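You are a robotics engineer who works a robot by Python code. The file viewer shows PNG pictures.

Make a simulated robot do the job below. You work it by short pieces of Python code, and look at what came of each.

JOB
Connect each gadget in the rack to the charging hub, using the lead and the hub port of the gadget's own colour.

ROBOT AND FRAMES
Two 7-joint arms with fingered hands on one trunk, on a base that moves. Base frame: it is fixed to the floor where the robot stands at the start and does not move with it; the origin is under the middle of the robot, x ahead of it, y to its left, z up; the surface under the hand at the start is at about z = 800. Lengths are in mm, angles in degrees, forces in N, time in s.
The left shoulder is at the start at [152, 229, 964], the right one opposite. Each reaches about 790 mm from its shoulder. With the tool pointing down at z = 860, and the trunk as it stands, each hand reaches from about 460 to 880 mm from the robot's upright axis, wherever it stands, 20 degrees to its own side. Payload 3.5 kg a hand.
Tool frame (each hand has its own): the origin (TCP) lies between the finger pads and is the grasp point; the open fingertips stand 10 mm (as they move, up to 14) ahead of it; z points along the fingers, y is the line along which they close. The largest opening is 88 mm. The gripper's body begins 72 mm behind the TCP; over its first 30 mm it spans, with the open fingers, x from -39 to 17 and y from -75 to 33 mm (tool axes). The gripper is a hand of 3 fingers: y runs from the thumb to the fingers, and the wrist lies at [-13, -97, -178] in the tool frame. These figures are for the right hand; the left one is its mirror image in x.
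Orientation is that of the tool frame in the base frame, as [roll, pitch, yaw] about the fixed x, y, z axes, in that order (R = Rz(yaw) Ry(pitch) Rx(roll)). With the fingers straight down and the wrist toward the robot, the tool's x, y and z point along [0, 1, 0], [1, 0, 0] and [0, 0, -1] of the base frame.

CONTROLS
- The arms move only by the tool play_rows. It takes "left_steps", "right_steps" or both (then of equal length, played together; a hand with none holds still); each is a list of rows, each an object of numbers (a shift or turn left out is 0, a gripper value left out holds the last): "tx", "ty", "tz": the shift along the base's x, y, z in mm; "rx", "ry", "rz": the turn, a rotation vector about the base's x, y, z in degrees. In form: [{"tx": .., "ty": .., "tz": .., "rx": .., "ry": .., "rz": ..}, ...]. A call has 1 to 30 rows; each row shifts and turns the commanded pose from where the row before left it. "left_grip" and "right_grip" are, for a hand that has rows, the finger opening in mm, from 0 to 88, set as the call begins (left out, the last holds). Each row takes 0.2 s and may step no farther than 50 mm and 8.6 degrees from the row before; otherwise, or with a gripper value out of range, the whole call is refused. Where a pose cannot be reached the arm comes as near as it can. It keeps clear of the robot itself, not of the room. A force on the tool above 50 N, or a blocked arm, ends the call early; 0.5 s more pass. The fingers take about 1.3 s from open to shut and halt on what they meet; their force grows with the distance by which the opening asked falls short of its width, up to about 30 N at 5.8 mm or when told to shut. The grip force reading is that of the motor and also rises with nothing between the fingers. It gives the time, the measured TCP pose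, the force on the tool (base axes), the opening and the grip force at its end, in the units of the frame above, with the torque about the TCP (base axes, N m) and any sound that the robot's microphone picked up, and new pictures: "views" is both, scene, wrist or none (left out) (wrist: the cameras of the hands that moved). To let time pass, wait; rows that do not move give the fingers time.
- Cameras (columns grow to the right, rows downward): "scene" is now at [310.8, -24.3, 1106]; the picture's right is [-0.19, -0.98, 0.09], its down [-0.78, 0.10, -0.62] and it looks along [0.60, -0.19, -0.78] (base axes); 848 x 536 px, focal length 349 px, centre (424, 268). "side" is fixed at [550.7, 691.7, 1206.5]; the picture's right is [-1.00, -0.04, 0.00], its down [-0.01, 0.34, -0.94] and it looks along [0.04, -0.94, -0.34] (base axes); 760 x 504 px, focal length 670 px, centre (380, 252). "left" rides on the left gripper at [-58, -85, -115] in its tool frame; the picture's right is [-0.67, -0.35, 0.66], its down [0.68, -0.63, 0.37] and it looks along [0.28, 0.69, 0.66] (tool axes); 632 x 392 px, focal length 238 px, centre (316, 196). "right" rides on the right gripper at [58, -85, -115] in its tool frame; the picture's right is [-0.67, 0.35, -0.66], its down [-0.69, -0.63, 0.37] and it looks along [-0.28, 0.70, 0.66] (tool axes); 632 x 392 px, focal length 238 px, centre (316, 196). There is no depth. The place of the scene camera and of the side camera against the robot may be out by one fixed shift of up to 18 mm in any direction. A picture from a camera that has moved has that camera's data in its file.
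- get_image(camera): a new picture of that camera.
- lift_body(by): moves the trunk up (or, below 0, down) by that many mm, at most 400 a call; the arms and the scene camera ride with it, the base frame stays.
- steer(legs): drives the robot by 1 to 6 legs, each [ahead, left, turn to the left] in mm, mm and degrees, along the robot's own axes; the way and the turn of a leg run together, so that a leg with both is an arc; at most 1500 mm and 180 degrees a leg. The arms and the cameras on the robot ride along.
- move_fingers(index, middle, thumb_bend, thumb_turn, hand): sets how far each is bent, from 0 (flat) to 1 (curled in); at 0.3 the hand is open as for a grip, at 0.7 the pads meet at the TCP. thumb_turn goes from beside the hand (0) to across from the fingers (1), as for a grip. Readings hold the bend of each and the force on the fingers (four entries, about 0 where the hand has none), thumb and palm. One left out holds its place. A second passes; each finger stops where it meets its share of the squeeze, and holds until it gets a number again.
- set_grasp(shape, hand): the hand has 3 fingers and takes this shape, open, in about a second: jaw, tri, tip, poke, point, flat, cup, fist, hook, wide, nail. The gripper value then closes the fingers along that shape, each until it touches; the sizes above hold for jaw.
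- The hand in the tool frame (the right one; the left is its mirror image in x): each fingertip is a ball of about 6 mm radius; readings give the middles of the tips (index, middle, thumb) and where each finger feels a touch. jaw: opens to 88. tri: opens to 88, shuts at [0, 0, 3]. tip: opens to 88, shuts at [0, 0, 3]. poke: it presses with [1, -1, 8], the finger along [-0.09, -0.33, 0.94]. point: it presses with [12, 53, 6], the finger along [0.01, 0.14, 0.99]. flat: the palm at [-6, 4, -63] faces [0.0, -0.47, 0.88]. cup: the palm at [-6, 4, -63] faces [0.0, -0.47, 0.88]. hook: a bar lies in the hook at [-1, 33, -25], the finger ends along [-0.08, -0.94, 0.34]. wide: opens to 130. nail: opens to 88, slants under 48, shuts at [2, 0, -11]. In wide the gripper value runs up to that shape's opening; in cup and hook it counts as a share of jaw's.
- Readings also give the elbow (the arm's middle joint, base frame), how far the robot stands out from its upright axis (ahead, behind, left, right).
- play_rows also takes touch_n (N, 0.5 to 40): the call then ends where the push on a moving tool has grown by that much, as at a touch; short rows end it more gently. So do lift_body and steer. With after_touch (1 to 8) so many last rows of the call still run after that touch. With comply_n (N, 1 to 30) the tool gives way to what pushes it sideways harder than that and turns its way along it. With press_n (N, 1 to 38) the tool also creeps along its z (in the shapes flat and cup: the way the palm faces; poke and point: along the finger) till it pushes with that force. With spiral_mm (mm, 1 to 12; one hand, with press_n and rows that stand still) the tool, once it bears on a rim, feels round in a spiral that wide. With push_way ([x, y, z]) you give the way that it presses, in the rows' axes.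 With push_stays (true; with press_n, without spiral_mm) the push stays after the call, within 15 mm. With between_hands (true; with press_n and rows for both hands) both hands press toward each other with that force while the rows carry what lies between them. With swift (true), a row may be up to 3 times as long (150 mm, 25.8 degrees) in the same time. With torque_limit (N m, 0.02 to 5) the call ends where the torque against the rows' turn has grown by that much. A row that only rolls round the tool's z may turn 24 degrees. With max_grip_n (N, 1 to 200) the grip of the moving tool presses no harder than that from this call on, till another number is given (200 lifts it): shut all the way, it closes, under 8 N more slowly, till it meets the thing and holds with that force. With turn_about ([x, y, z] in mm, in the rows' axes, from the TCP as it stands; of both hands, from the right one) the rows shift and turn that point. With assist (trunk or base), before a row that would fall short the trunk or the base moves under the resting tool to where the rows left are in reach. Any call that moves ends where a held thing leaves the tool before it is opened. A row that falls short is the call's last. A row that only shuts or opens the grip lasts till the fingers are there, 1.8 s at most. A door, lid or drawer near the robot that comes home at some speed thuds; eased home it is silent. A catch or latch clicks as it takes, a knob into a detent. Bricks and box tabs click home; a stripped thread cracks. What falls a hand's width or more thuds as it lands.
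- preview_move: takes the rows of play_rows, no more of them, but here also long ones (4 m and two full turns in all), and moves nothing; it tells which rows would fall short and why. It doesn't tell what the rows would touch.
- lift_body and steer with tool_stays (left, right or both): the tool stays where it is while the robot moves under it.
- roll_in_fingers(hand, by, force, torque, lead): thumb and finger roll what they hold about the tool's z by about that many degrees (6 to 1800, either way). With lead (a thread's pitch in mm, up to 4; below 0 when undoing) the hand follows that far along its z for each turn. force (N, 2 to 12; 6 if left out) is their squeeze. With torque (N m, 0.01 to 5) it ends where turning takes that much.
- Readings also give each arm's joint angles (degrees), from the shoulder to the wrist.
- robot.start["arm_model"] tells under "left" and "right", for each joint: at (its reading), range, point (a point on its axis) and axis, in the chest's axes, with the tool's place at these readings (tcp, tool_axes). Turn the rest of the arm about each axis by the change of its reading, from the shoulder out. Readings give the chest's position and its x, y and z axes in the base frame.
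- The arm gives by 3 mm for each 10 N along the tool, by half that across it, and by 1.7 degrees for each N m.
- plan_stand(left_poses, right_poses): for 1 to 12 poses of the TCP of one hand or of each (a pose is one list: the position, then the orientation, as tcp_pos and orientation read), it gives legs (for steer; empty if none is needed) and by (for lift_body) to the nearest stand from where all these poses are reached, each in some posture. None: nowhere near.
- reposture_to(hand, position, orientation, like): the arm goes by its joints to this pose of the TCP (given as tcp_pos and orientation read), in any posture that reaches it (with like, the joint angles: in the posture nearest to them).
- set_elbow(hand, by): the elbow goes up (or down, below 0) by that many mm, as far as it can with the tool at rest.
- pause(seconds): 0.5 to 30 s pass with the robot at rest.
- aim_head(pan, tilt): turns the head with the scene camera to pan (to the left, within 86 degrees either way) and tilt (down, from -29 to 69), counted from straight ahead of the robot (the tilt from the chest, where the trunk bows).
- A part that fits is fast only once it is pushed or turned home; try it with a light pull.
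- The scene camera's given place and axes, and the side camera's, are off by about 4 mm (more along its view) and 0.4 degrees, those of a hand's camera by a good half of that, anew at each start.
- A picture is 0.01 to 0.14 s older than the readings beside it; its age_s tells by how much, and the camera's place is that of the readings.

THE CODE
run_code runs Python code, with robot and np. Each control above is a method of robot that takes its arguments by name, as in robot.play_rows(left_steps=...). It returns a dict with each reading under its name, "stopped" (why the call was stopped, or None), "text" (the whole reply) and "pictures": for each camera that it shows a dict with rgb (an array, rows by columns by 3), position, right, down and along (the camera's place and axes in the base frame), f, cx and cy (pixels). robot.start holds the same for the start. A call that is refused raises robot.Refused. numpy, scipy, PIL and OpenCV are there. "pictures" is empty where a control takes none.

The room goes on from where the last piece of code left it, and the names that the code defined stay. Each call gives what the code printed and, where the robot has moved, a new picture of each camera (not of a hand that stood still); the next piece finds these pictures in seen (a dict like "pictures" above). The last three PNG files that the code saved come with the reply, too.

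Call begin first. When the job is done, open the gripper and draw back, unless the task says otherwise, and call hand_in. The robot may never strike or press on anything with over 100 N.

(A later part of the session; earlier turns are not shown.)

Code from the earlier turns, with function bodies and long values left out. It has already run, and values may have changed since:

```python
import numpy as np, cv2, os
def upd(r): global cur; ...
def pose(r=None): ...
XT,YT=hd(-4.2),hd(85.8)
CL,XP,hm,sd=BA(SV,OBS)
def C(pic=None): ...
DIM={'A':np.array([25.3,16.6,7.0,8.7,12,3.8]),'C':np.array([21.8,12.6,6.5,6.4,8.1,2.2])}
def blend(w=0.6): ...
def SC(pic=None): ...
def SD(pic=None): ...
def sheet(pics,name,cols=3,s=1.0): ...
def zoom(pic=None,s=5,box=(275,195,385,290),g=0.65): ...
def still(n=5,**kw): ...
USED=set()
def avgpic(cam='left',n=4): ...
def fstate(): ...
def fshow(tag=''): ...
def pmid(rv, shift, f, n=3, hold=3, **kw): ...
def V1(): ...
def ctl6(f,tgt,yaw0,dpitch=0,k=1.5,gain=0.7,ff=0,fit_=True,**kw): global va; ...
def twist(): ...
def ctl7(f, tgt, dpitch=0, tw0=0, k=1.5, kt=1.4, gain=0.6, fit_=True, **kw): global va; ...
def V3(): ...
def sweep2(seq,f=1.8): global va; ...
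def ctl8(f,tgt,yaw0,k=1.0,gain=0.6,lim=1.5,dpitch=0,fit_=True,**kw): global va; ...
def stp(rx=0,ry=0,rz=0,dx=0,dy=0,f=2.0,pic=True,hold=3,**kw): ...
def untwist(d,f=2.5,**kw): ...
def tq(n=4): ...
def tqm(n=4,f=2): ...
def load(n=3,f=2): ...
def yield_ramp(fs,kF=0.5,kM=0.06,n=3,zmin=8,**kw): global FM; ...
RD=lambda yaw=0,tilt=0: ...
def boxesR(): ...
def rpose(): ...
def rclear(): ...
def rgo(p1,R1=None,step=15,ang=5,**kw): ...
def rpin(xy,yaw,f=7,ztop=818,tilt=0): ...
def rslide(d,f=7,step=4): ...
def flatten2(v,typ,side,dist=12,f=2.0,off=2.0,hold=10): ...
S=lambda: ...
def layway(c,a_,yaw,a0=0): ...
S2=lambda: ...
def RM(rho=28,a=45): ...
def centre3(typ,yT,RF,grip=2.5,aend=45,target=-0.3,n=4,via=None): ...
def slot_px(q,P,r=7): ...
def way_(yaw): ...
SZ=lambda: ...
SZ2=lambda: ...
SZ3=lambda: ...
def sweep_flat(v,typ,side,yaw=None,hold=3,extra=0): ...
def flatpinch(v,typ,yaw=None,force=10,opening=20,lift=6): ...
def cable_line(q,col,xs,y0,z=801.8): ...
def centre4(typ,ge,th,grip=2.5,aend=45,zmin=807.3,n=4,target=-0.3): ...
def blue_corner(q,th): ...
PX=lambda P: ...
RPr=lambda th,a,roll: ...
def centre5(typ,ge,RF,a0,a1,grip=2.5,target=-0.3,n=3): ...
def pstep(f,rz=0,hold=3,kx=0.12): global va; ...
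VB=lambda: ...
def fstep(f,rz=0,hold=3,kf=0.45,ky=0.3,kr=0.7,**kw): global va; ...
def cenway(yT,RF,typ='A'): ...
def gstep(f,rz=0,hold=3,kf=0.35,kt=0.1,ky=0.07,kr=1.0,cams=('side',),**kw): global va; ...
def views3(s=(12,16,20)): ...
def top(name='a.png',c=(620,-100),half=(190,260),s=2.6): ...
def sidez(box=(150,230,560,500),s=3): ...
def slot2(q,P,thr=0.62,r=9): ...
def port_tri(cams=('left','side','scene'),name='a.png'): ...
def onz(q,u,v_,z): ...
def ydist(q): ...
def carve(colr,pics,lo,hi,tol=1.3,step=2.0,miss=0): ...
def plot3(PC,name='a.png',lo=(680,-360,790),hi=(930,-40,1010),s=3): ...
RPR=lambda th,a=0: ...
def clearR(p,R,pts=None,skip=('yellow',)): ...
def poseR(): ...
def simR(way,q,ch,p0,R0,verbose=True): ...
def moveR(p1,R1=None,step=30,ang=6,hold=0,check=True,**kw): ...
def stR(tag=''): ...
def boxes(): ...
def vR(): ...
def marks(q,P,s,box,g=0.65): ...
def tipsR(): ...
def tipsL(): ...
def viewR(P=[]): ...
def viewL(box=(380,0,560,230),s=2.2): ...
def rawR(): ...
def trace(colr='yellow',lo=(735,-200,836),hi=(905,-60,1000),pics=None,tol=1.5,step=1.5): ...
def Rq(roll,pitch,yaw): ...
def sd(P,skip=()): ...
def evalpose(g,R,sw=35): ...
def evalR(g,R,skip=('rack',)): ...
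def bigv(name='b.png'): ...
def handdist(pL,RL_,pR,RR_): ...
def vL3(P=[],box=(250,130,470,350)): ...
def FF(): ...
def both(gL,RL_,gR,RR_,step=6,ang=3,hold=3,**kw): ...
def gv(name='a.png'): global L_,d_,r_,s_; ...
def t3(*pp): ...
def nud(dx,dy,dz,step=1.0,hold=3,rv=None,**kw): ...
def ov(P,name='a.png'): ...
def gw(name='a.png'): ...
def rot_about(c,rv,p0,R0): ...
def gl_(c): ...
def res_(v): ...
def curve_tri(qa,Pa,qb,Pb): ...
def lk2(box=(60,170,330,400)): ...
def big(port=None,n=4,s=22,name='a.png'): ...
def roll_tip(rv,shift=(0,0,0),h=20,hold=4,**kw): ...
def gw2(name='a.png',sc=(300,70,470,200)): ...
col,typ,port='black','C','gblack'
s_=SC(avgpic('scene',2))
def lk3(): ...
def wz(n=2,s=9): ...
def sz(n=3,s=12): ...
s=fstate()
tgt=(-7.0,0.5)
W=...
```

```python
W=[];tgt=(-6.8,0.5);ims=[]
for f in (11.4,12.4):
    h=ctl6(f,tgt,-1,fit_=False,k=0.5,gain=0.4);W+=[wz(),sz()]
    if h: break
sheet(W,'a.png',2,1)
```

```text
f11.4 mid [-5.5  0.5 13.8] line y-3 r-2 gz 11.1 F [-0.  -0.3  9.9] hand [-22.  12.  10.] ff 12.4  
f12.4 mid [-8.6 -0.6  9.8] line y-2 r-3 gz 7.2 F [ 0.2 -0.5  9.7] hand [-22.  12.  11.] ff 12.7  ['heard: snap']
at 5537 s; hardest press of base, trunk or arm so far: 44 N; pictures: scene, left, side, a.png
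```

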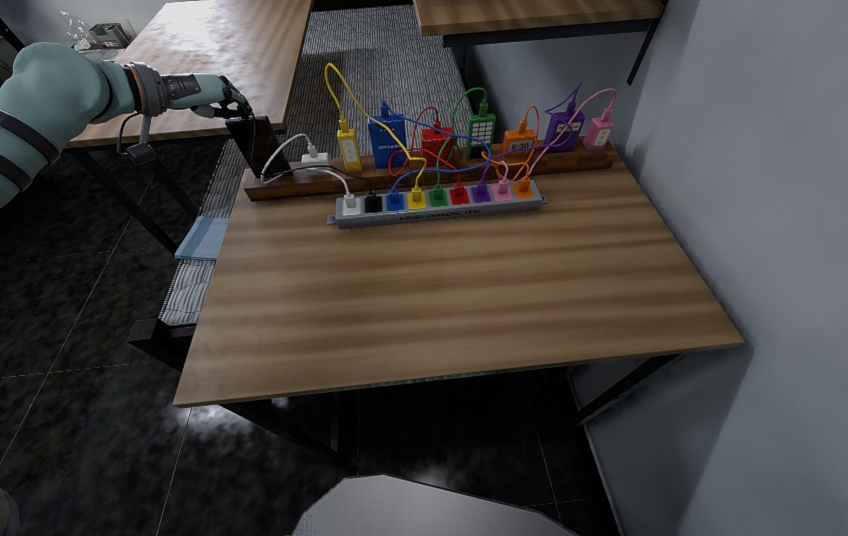

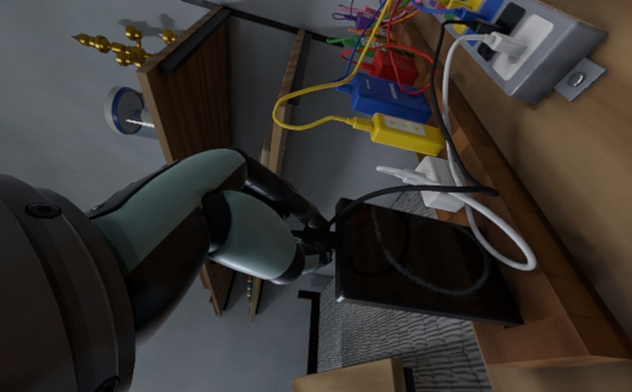

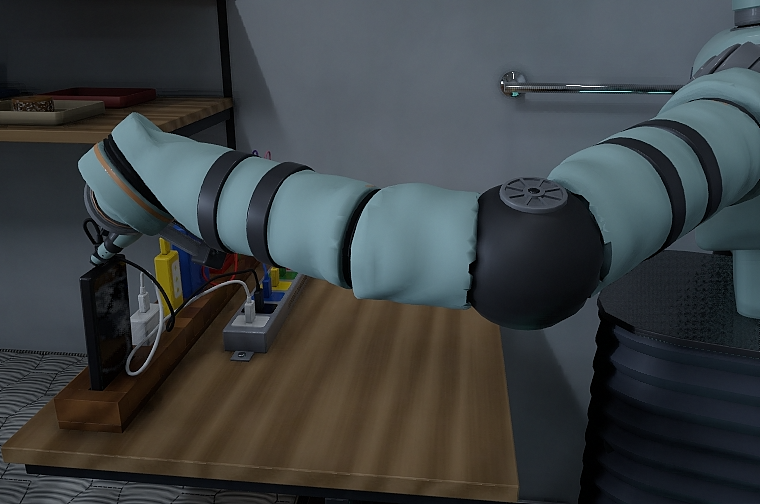

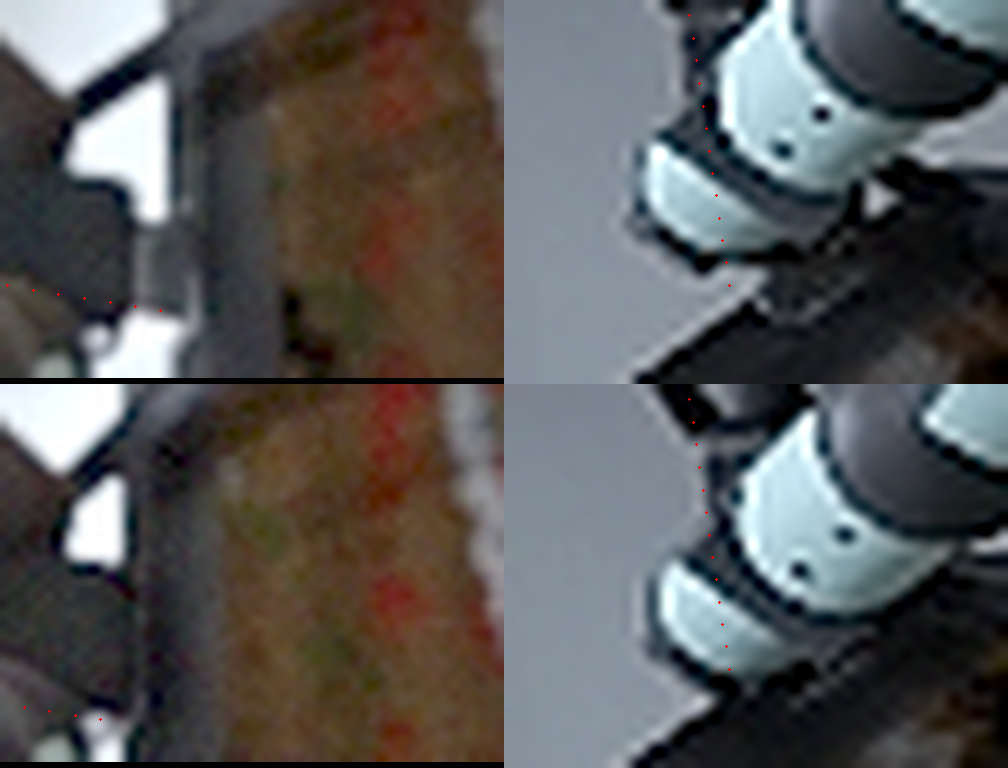

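```python
pmid([0,0,0],[0,0,0],12,n=1,hold=4);fshow();W=[wz(),sz()]
pmid(XT*2,[0,0,0],5);fshow()
pmid(XT*2,[0,0,0],2);fshow();W+=[wz(),sz()]
blend(1.0)
still(7,left_grip=22,max_grip_n=200);blend(0.8);USED.add(port);fshow();W+=[wz(),sz()]
sheet(W,'a.png',2,1);sheet(lk3(),'b.png',3);print(cur['left_finger forces'],cur['left_touch'])
```

```text
mid [-7.   0.3  8.9] line y-1 r-3 gz 6.2 F [ 0.1  0.1 10.4] hand [-22.  12.  11.] ff 12.3  
 mid [-8.1  1.3  9.3] line y3 r-2 gz 6.9 F [ 0.2 -0.7  5.7] hand [-20.  12.  11.] ff 12.3  
 mid [-8.1  0.8  9.9] line y6 r-2 gz 8.0 F [-0.1 -1.2  3. ] hand [-18.  11.  11.] ff 12.1  
 mid [-10.6   2.2  12.4] line y13 r-17 gz 11.9 F [ 0.1 -1.3  5.6] hand [-18.  11.  11.] ff 0.1  
[0.1, 0.0, 0.0, 0.0, 8.1, 0.1] [None, None, [-3.0, -19.7, 10.6]]
at 5543 s; hardest press of base, trunk or arm so far: 44 N; pictures: scene, left, side, a.png, b.png
```

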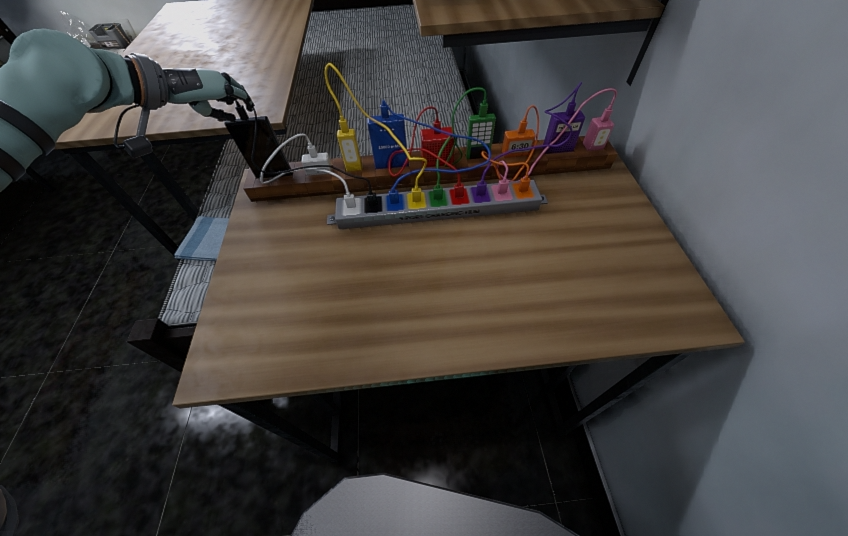

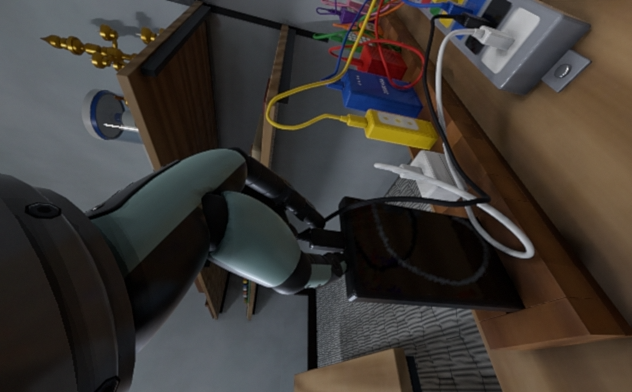

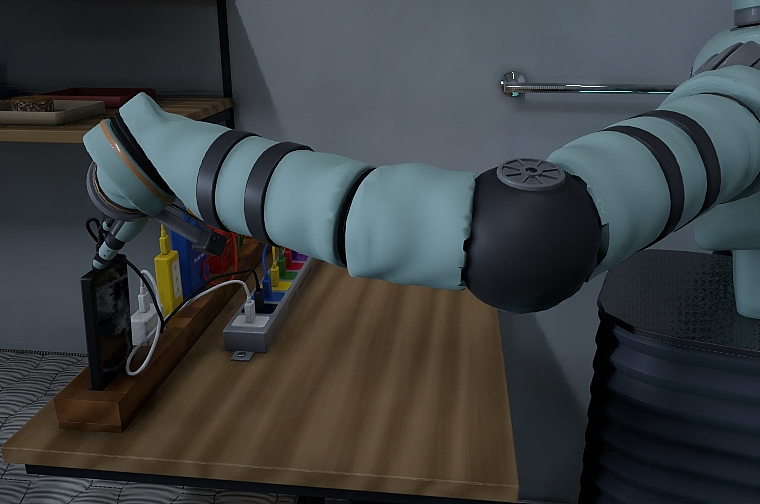

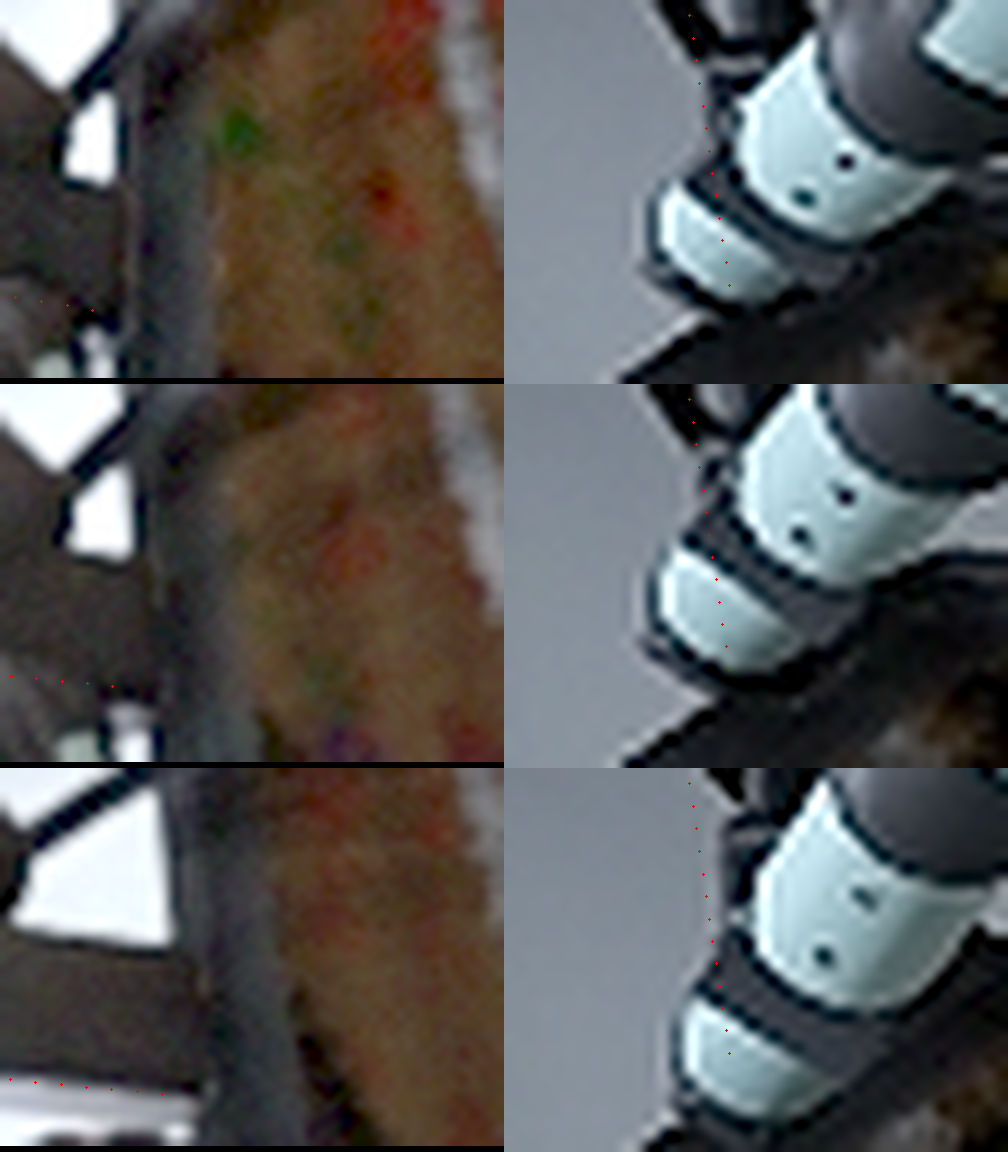

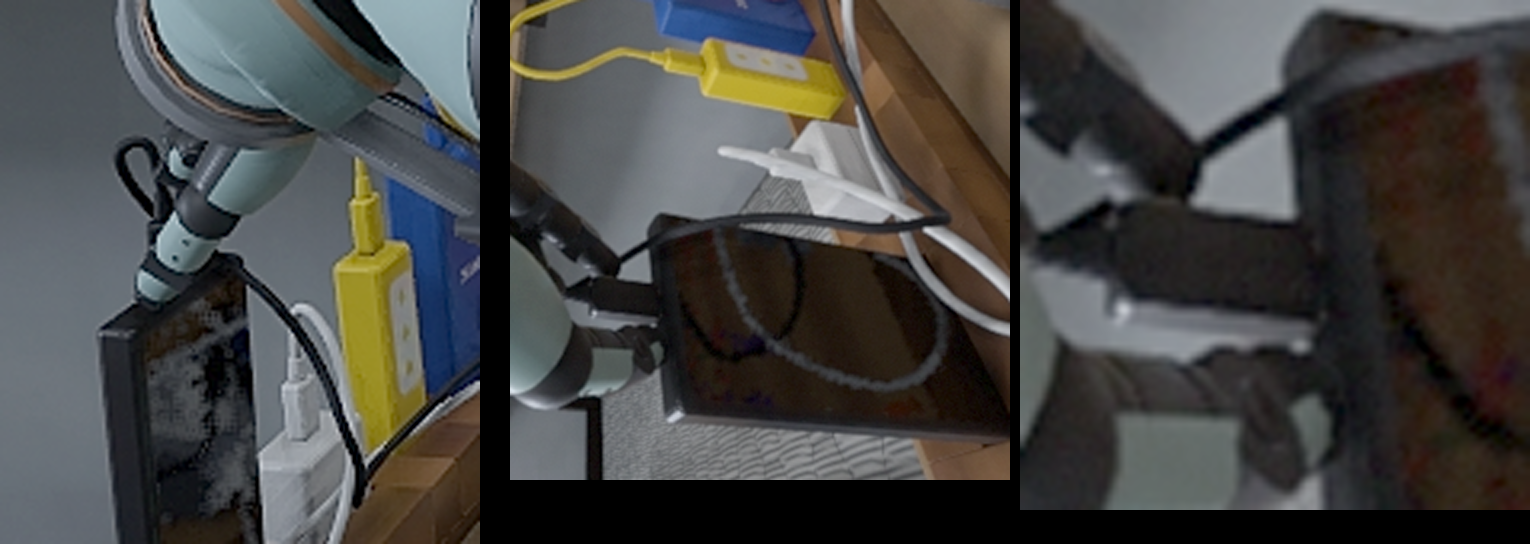

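```python
nud(0,0,5);fshow();print(cur['left_finger forces'],cur['left_touch'])
s=fstate();print({k:np.round(v,1) for k,v in s.items()})
sheet(lk3(),'b.png',3)
s_=SC(avgpic('scene',3));sheet([zoom(s_,8,(190,60,300,150),0.6)],'a.png',1)
```

```text
moved [1.1 1.1 1.2] F [-0.1, 0.22, 0.24] []
 mid [-8.9  4.8 12.6] line y13 r-18 gz 12.7 F [-0.1  0.2  0.2] hand [-18.  11.  11.] ff 0.1  
Traceback (most recent call last):
  File "code835", line 1, in <module>
    nud(0,0,5);fshow();print(cur['left_finger forces'],cur['left_touch'])
                                                       ~~~^^^^^^^^^^^^^^
KeyError: 'left_touch'
at 5547 s; hardest press of base, trunk or arm so far: 44 N; pictures: scene, side
```

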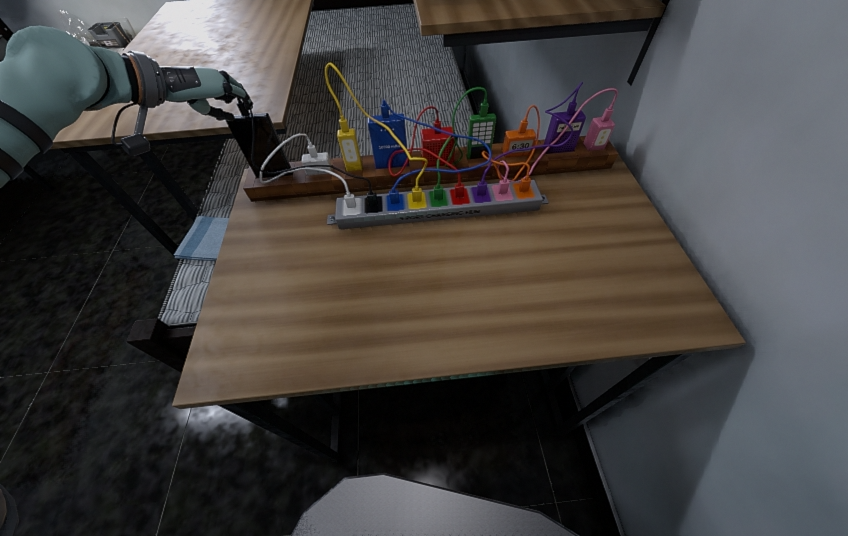

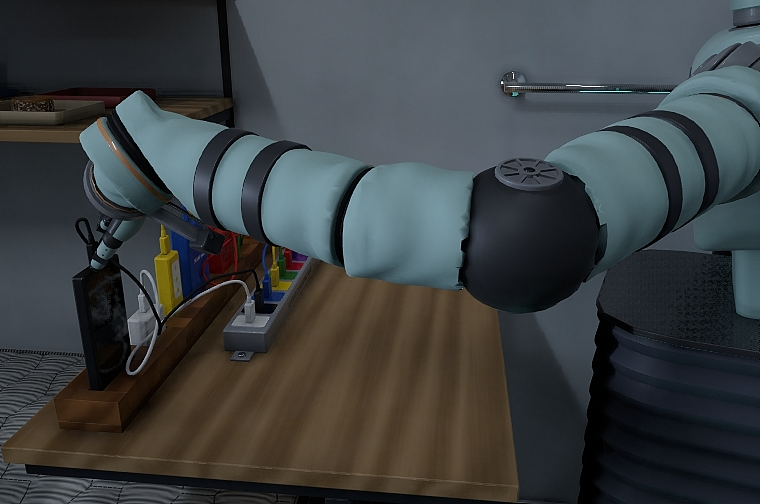

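```python
s=fstate();print({k:np.round(v,1) for k,v in s.items()},cur['left_finger forces'])
sheet(lk3(),'b.png',3)
s_=SC(avgpic('scene',4));d_=SD(avgpic('side',4));sheet([zoom(s_,8,(190,60,290,150),0.6),zoom(d_,8,(60,200,150,290),0.6)],'a.png',2,1)
```

```text
{'mid': array([-8.9,  4.8, 12.6]), 'idx': array([ -5.2, -11.9,  18.2]), 'th': array([-12.7,  21.5,   7.1]), 'yaw': np.float64(12.6), 'roll': np.float64(-18.4), 'g': array([-8.6,  4.3, 12.7])} [0.1, 0.1, 0.0, 0.0, 0.0, 0.0]
at 5547 s; hardest press of base, trunk or arm so far: 44 N; pictures: b.png, a.png
```

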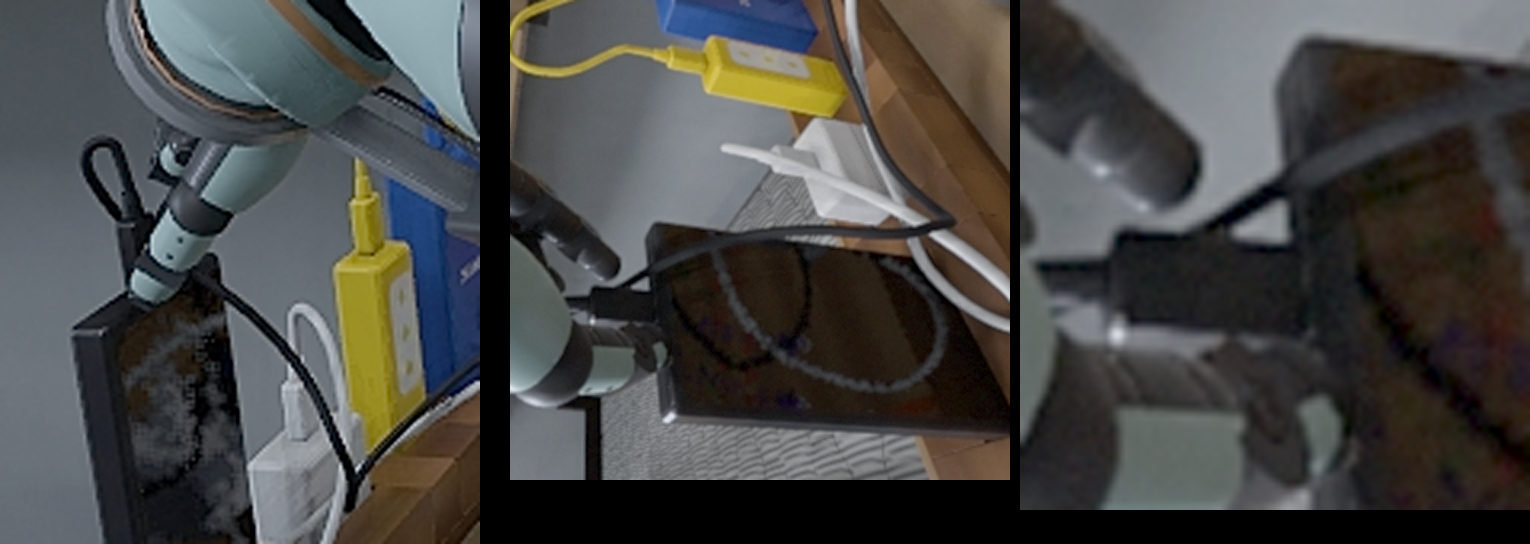

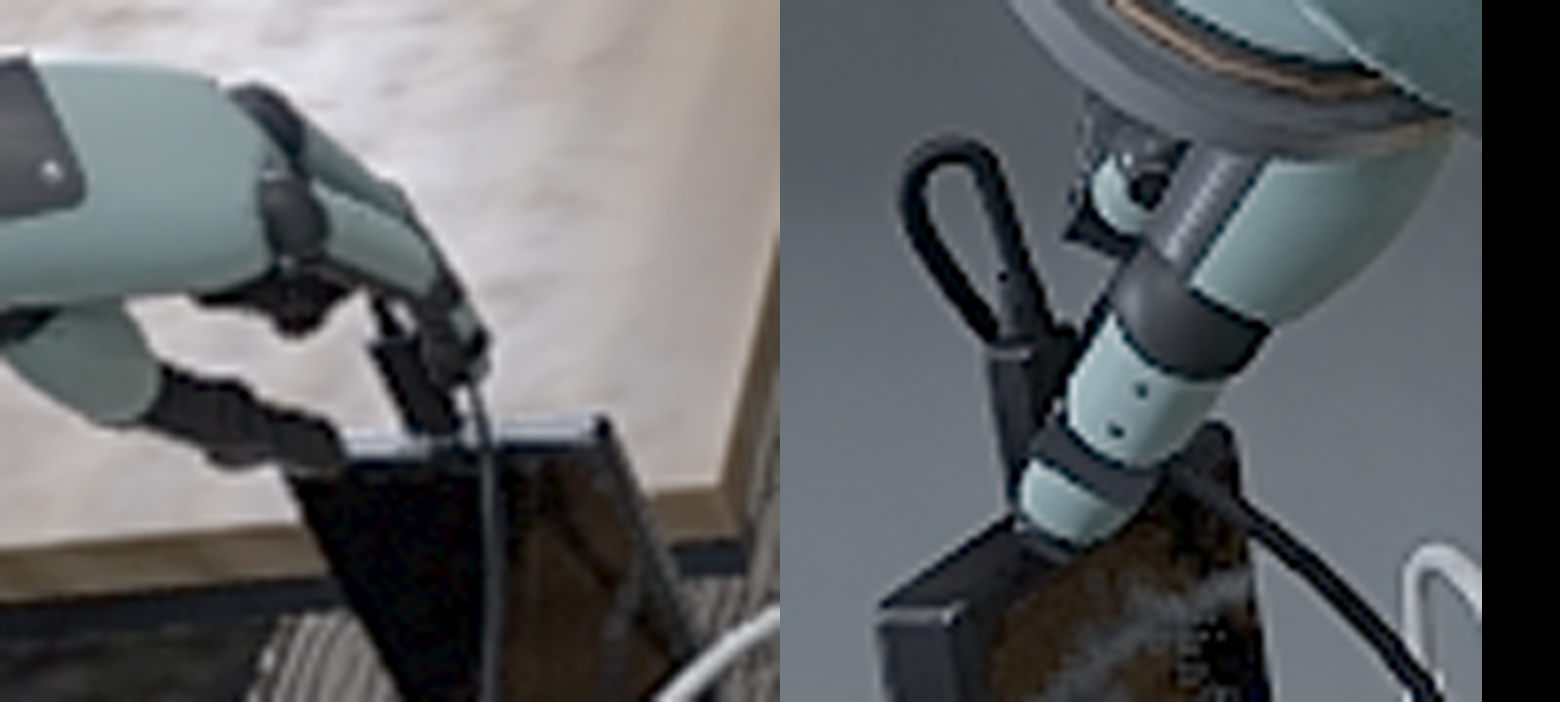

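```python
nud(-4,0,5);nud(-12,0,9,step=2,touch_n=2)
sheet(lk3(),'b.png',3)
s_=SC(avgpic('scene',4));d_=SD(avgpic('side',4));sheet([zoom(s_,8,(190,60,290,150),0.6),zoom(d_,8,(60,200,150,290),0.6)],'a.png',2,1)
```

```text
moved [-3.8  0.9  4.2] F [0.01, -0.03, 0.12] []
moved [-11.3  -0.4  10.4] F [-0.08, 0.0, -0.11] []
at 5554 s; hardest press of base, trunk or arm so far: 44 N; pictures: scene, left, side, b.png, a.png
```

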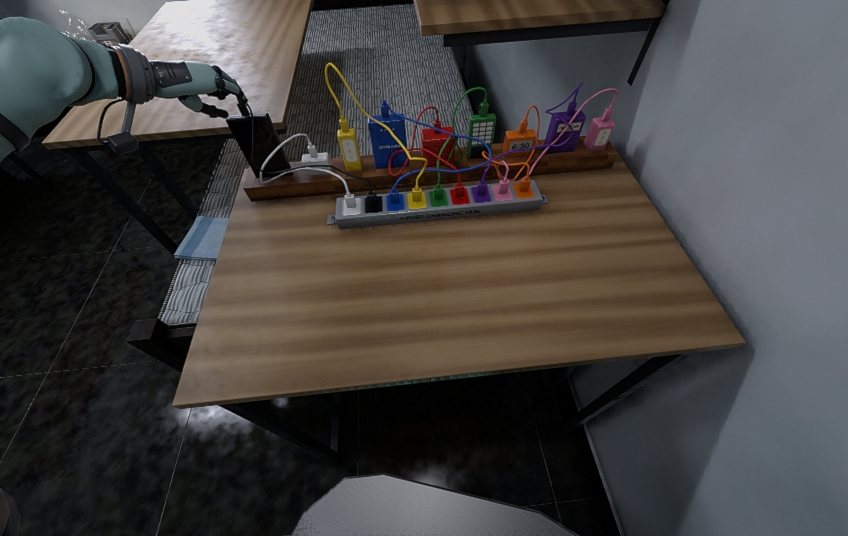

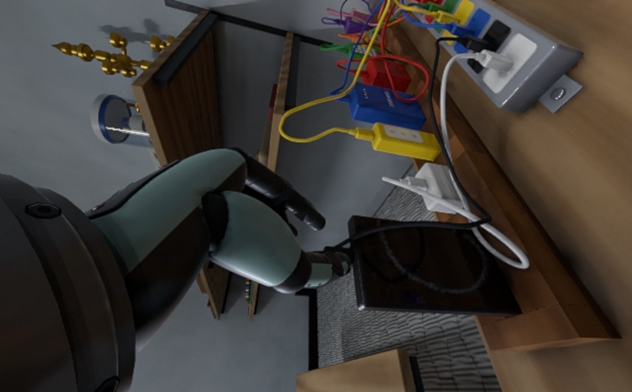

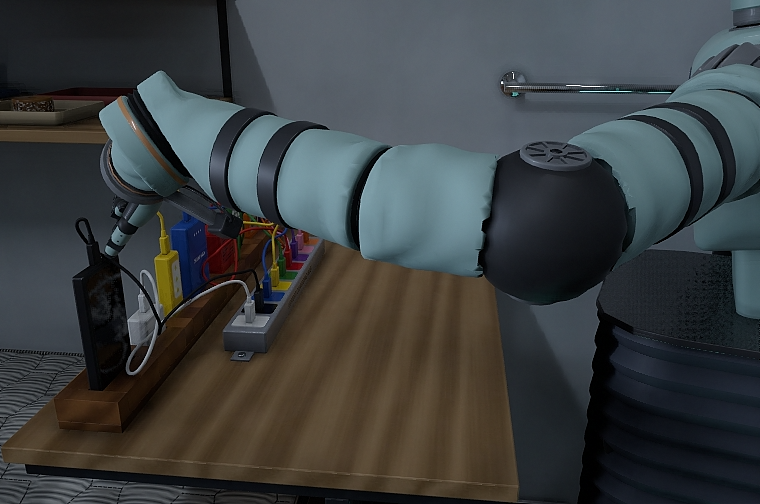

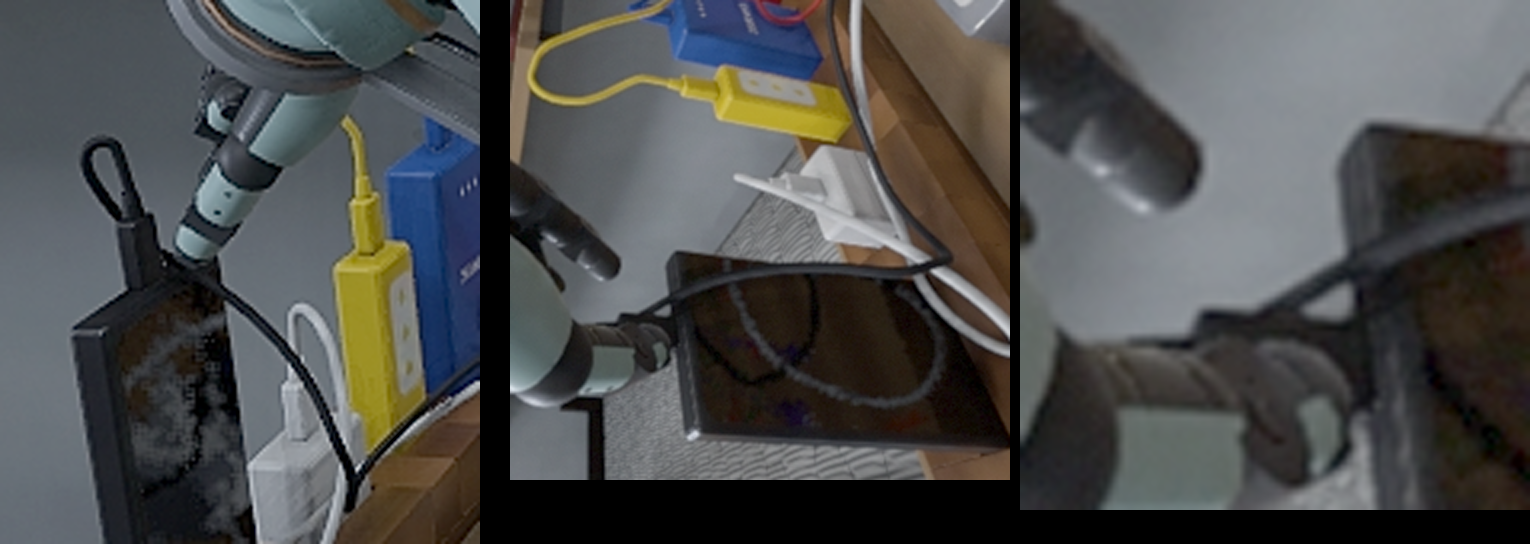

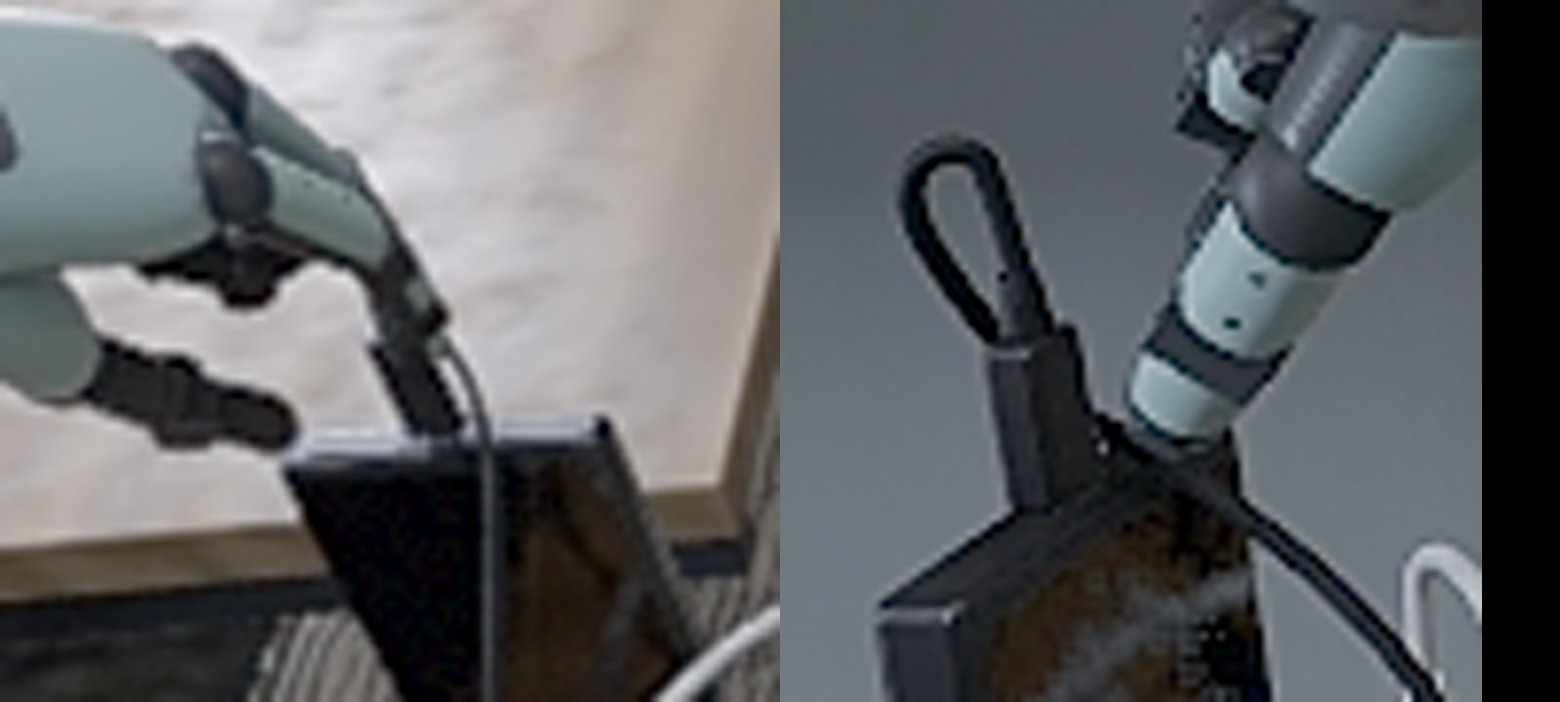

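```python
nud(-18,0,22,step=3,touch_n=2);nud(-45,0,25,step=6,touch_n=3)
print(pose()[0].round(), cur['left_joint angles'])
print({k:np.round(v,1).tolist() for k,v in XP.items()})
```

```text
moved [-21.3  -0.3  21.7] F [0.07, -0.07, 0.25] []
moved [-42.5  -1.4  25.6] F [-0.39, -0.1, 0.09] []
[ 766.   74. 1038.] [26.1, 96.1, -12.2, 98.7, 131.3, -39.1, -53.3]
{'hwhite': [738.2, -82.1, 830.8], 'hblack': [735.3, -122.1, 830.8], 'hblue': [732.4, -162.0, 830.8], 'hyellow': [729.4, -201.9, 830.8], 'hgreen': [726.5, -241.9, 830.8], 'hred': [723.6, -281.8, 830.8], 'hpurple': [720.6, -321.8, 830.8], 'hpink': [717.7, -361.7, 830.8], 'horange': [714.8, -401.7, 830.8], 'gblack': [854.5, 64.1, 960.9], 'gwhite': [847.9, -24.6, 868.9], 'gyellow': [843.0, -93.4, 915.7], 'gblue': [837.4, -169.9, 935.8], 'gred': [830.7, -261.6, 895.6], 'ggreen': [824.7, -344.2, 922.7], 'gorange': [819.6, -423.9, 880.6], 'gpurple': [812.5, -508.9, 910.6], 'gpink': [806.7, -581.6, 890.8]}
at 5563 s; hardest press of base, trunk or arm so far: 44 N; pictures: scene, left, side
```

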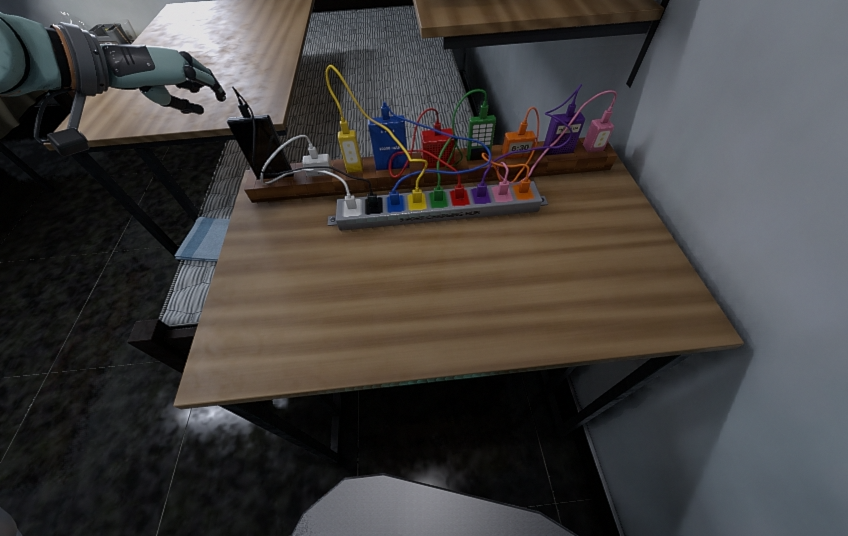

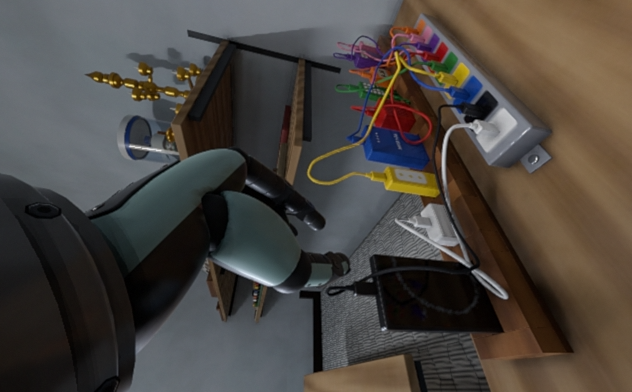

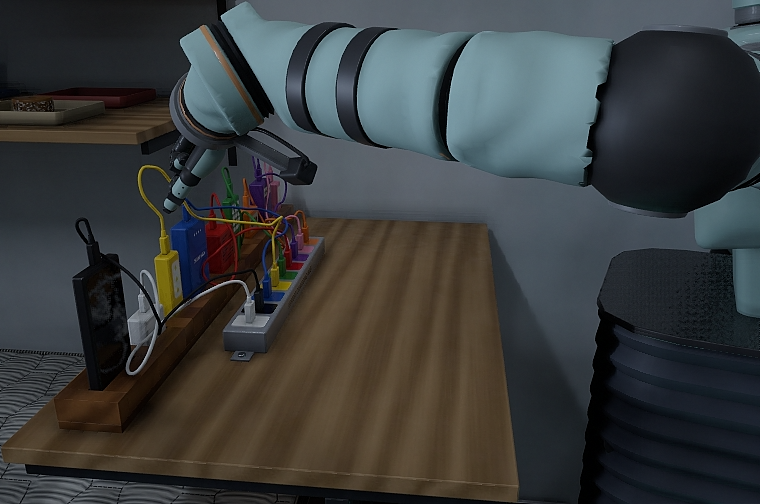

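```python
s_=SC(avgpic('scene',6));d_=SD(avgpic('side',6));L_=C(avgpic('left',6))
sheet([zoom(s_,6,(215,55,455,235),0.7)],'a.png',1)
sheet([zoom(s_,6,(400,70,640,225),0.7)],'b.png',1)
sheet([zoom(d_,5,(50,150,340,400),0.7)],'c.png',1)
```

```text
at 5563 s; hardest press of base, trunk or arm so far: 44 N; pictures: a.png, b.png, c.png
```

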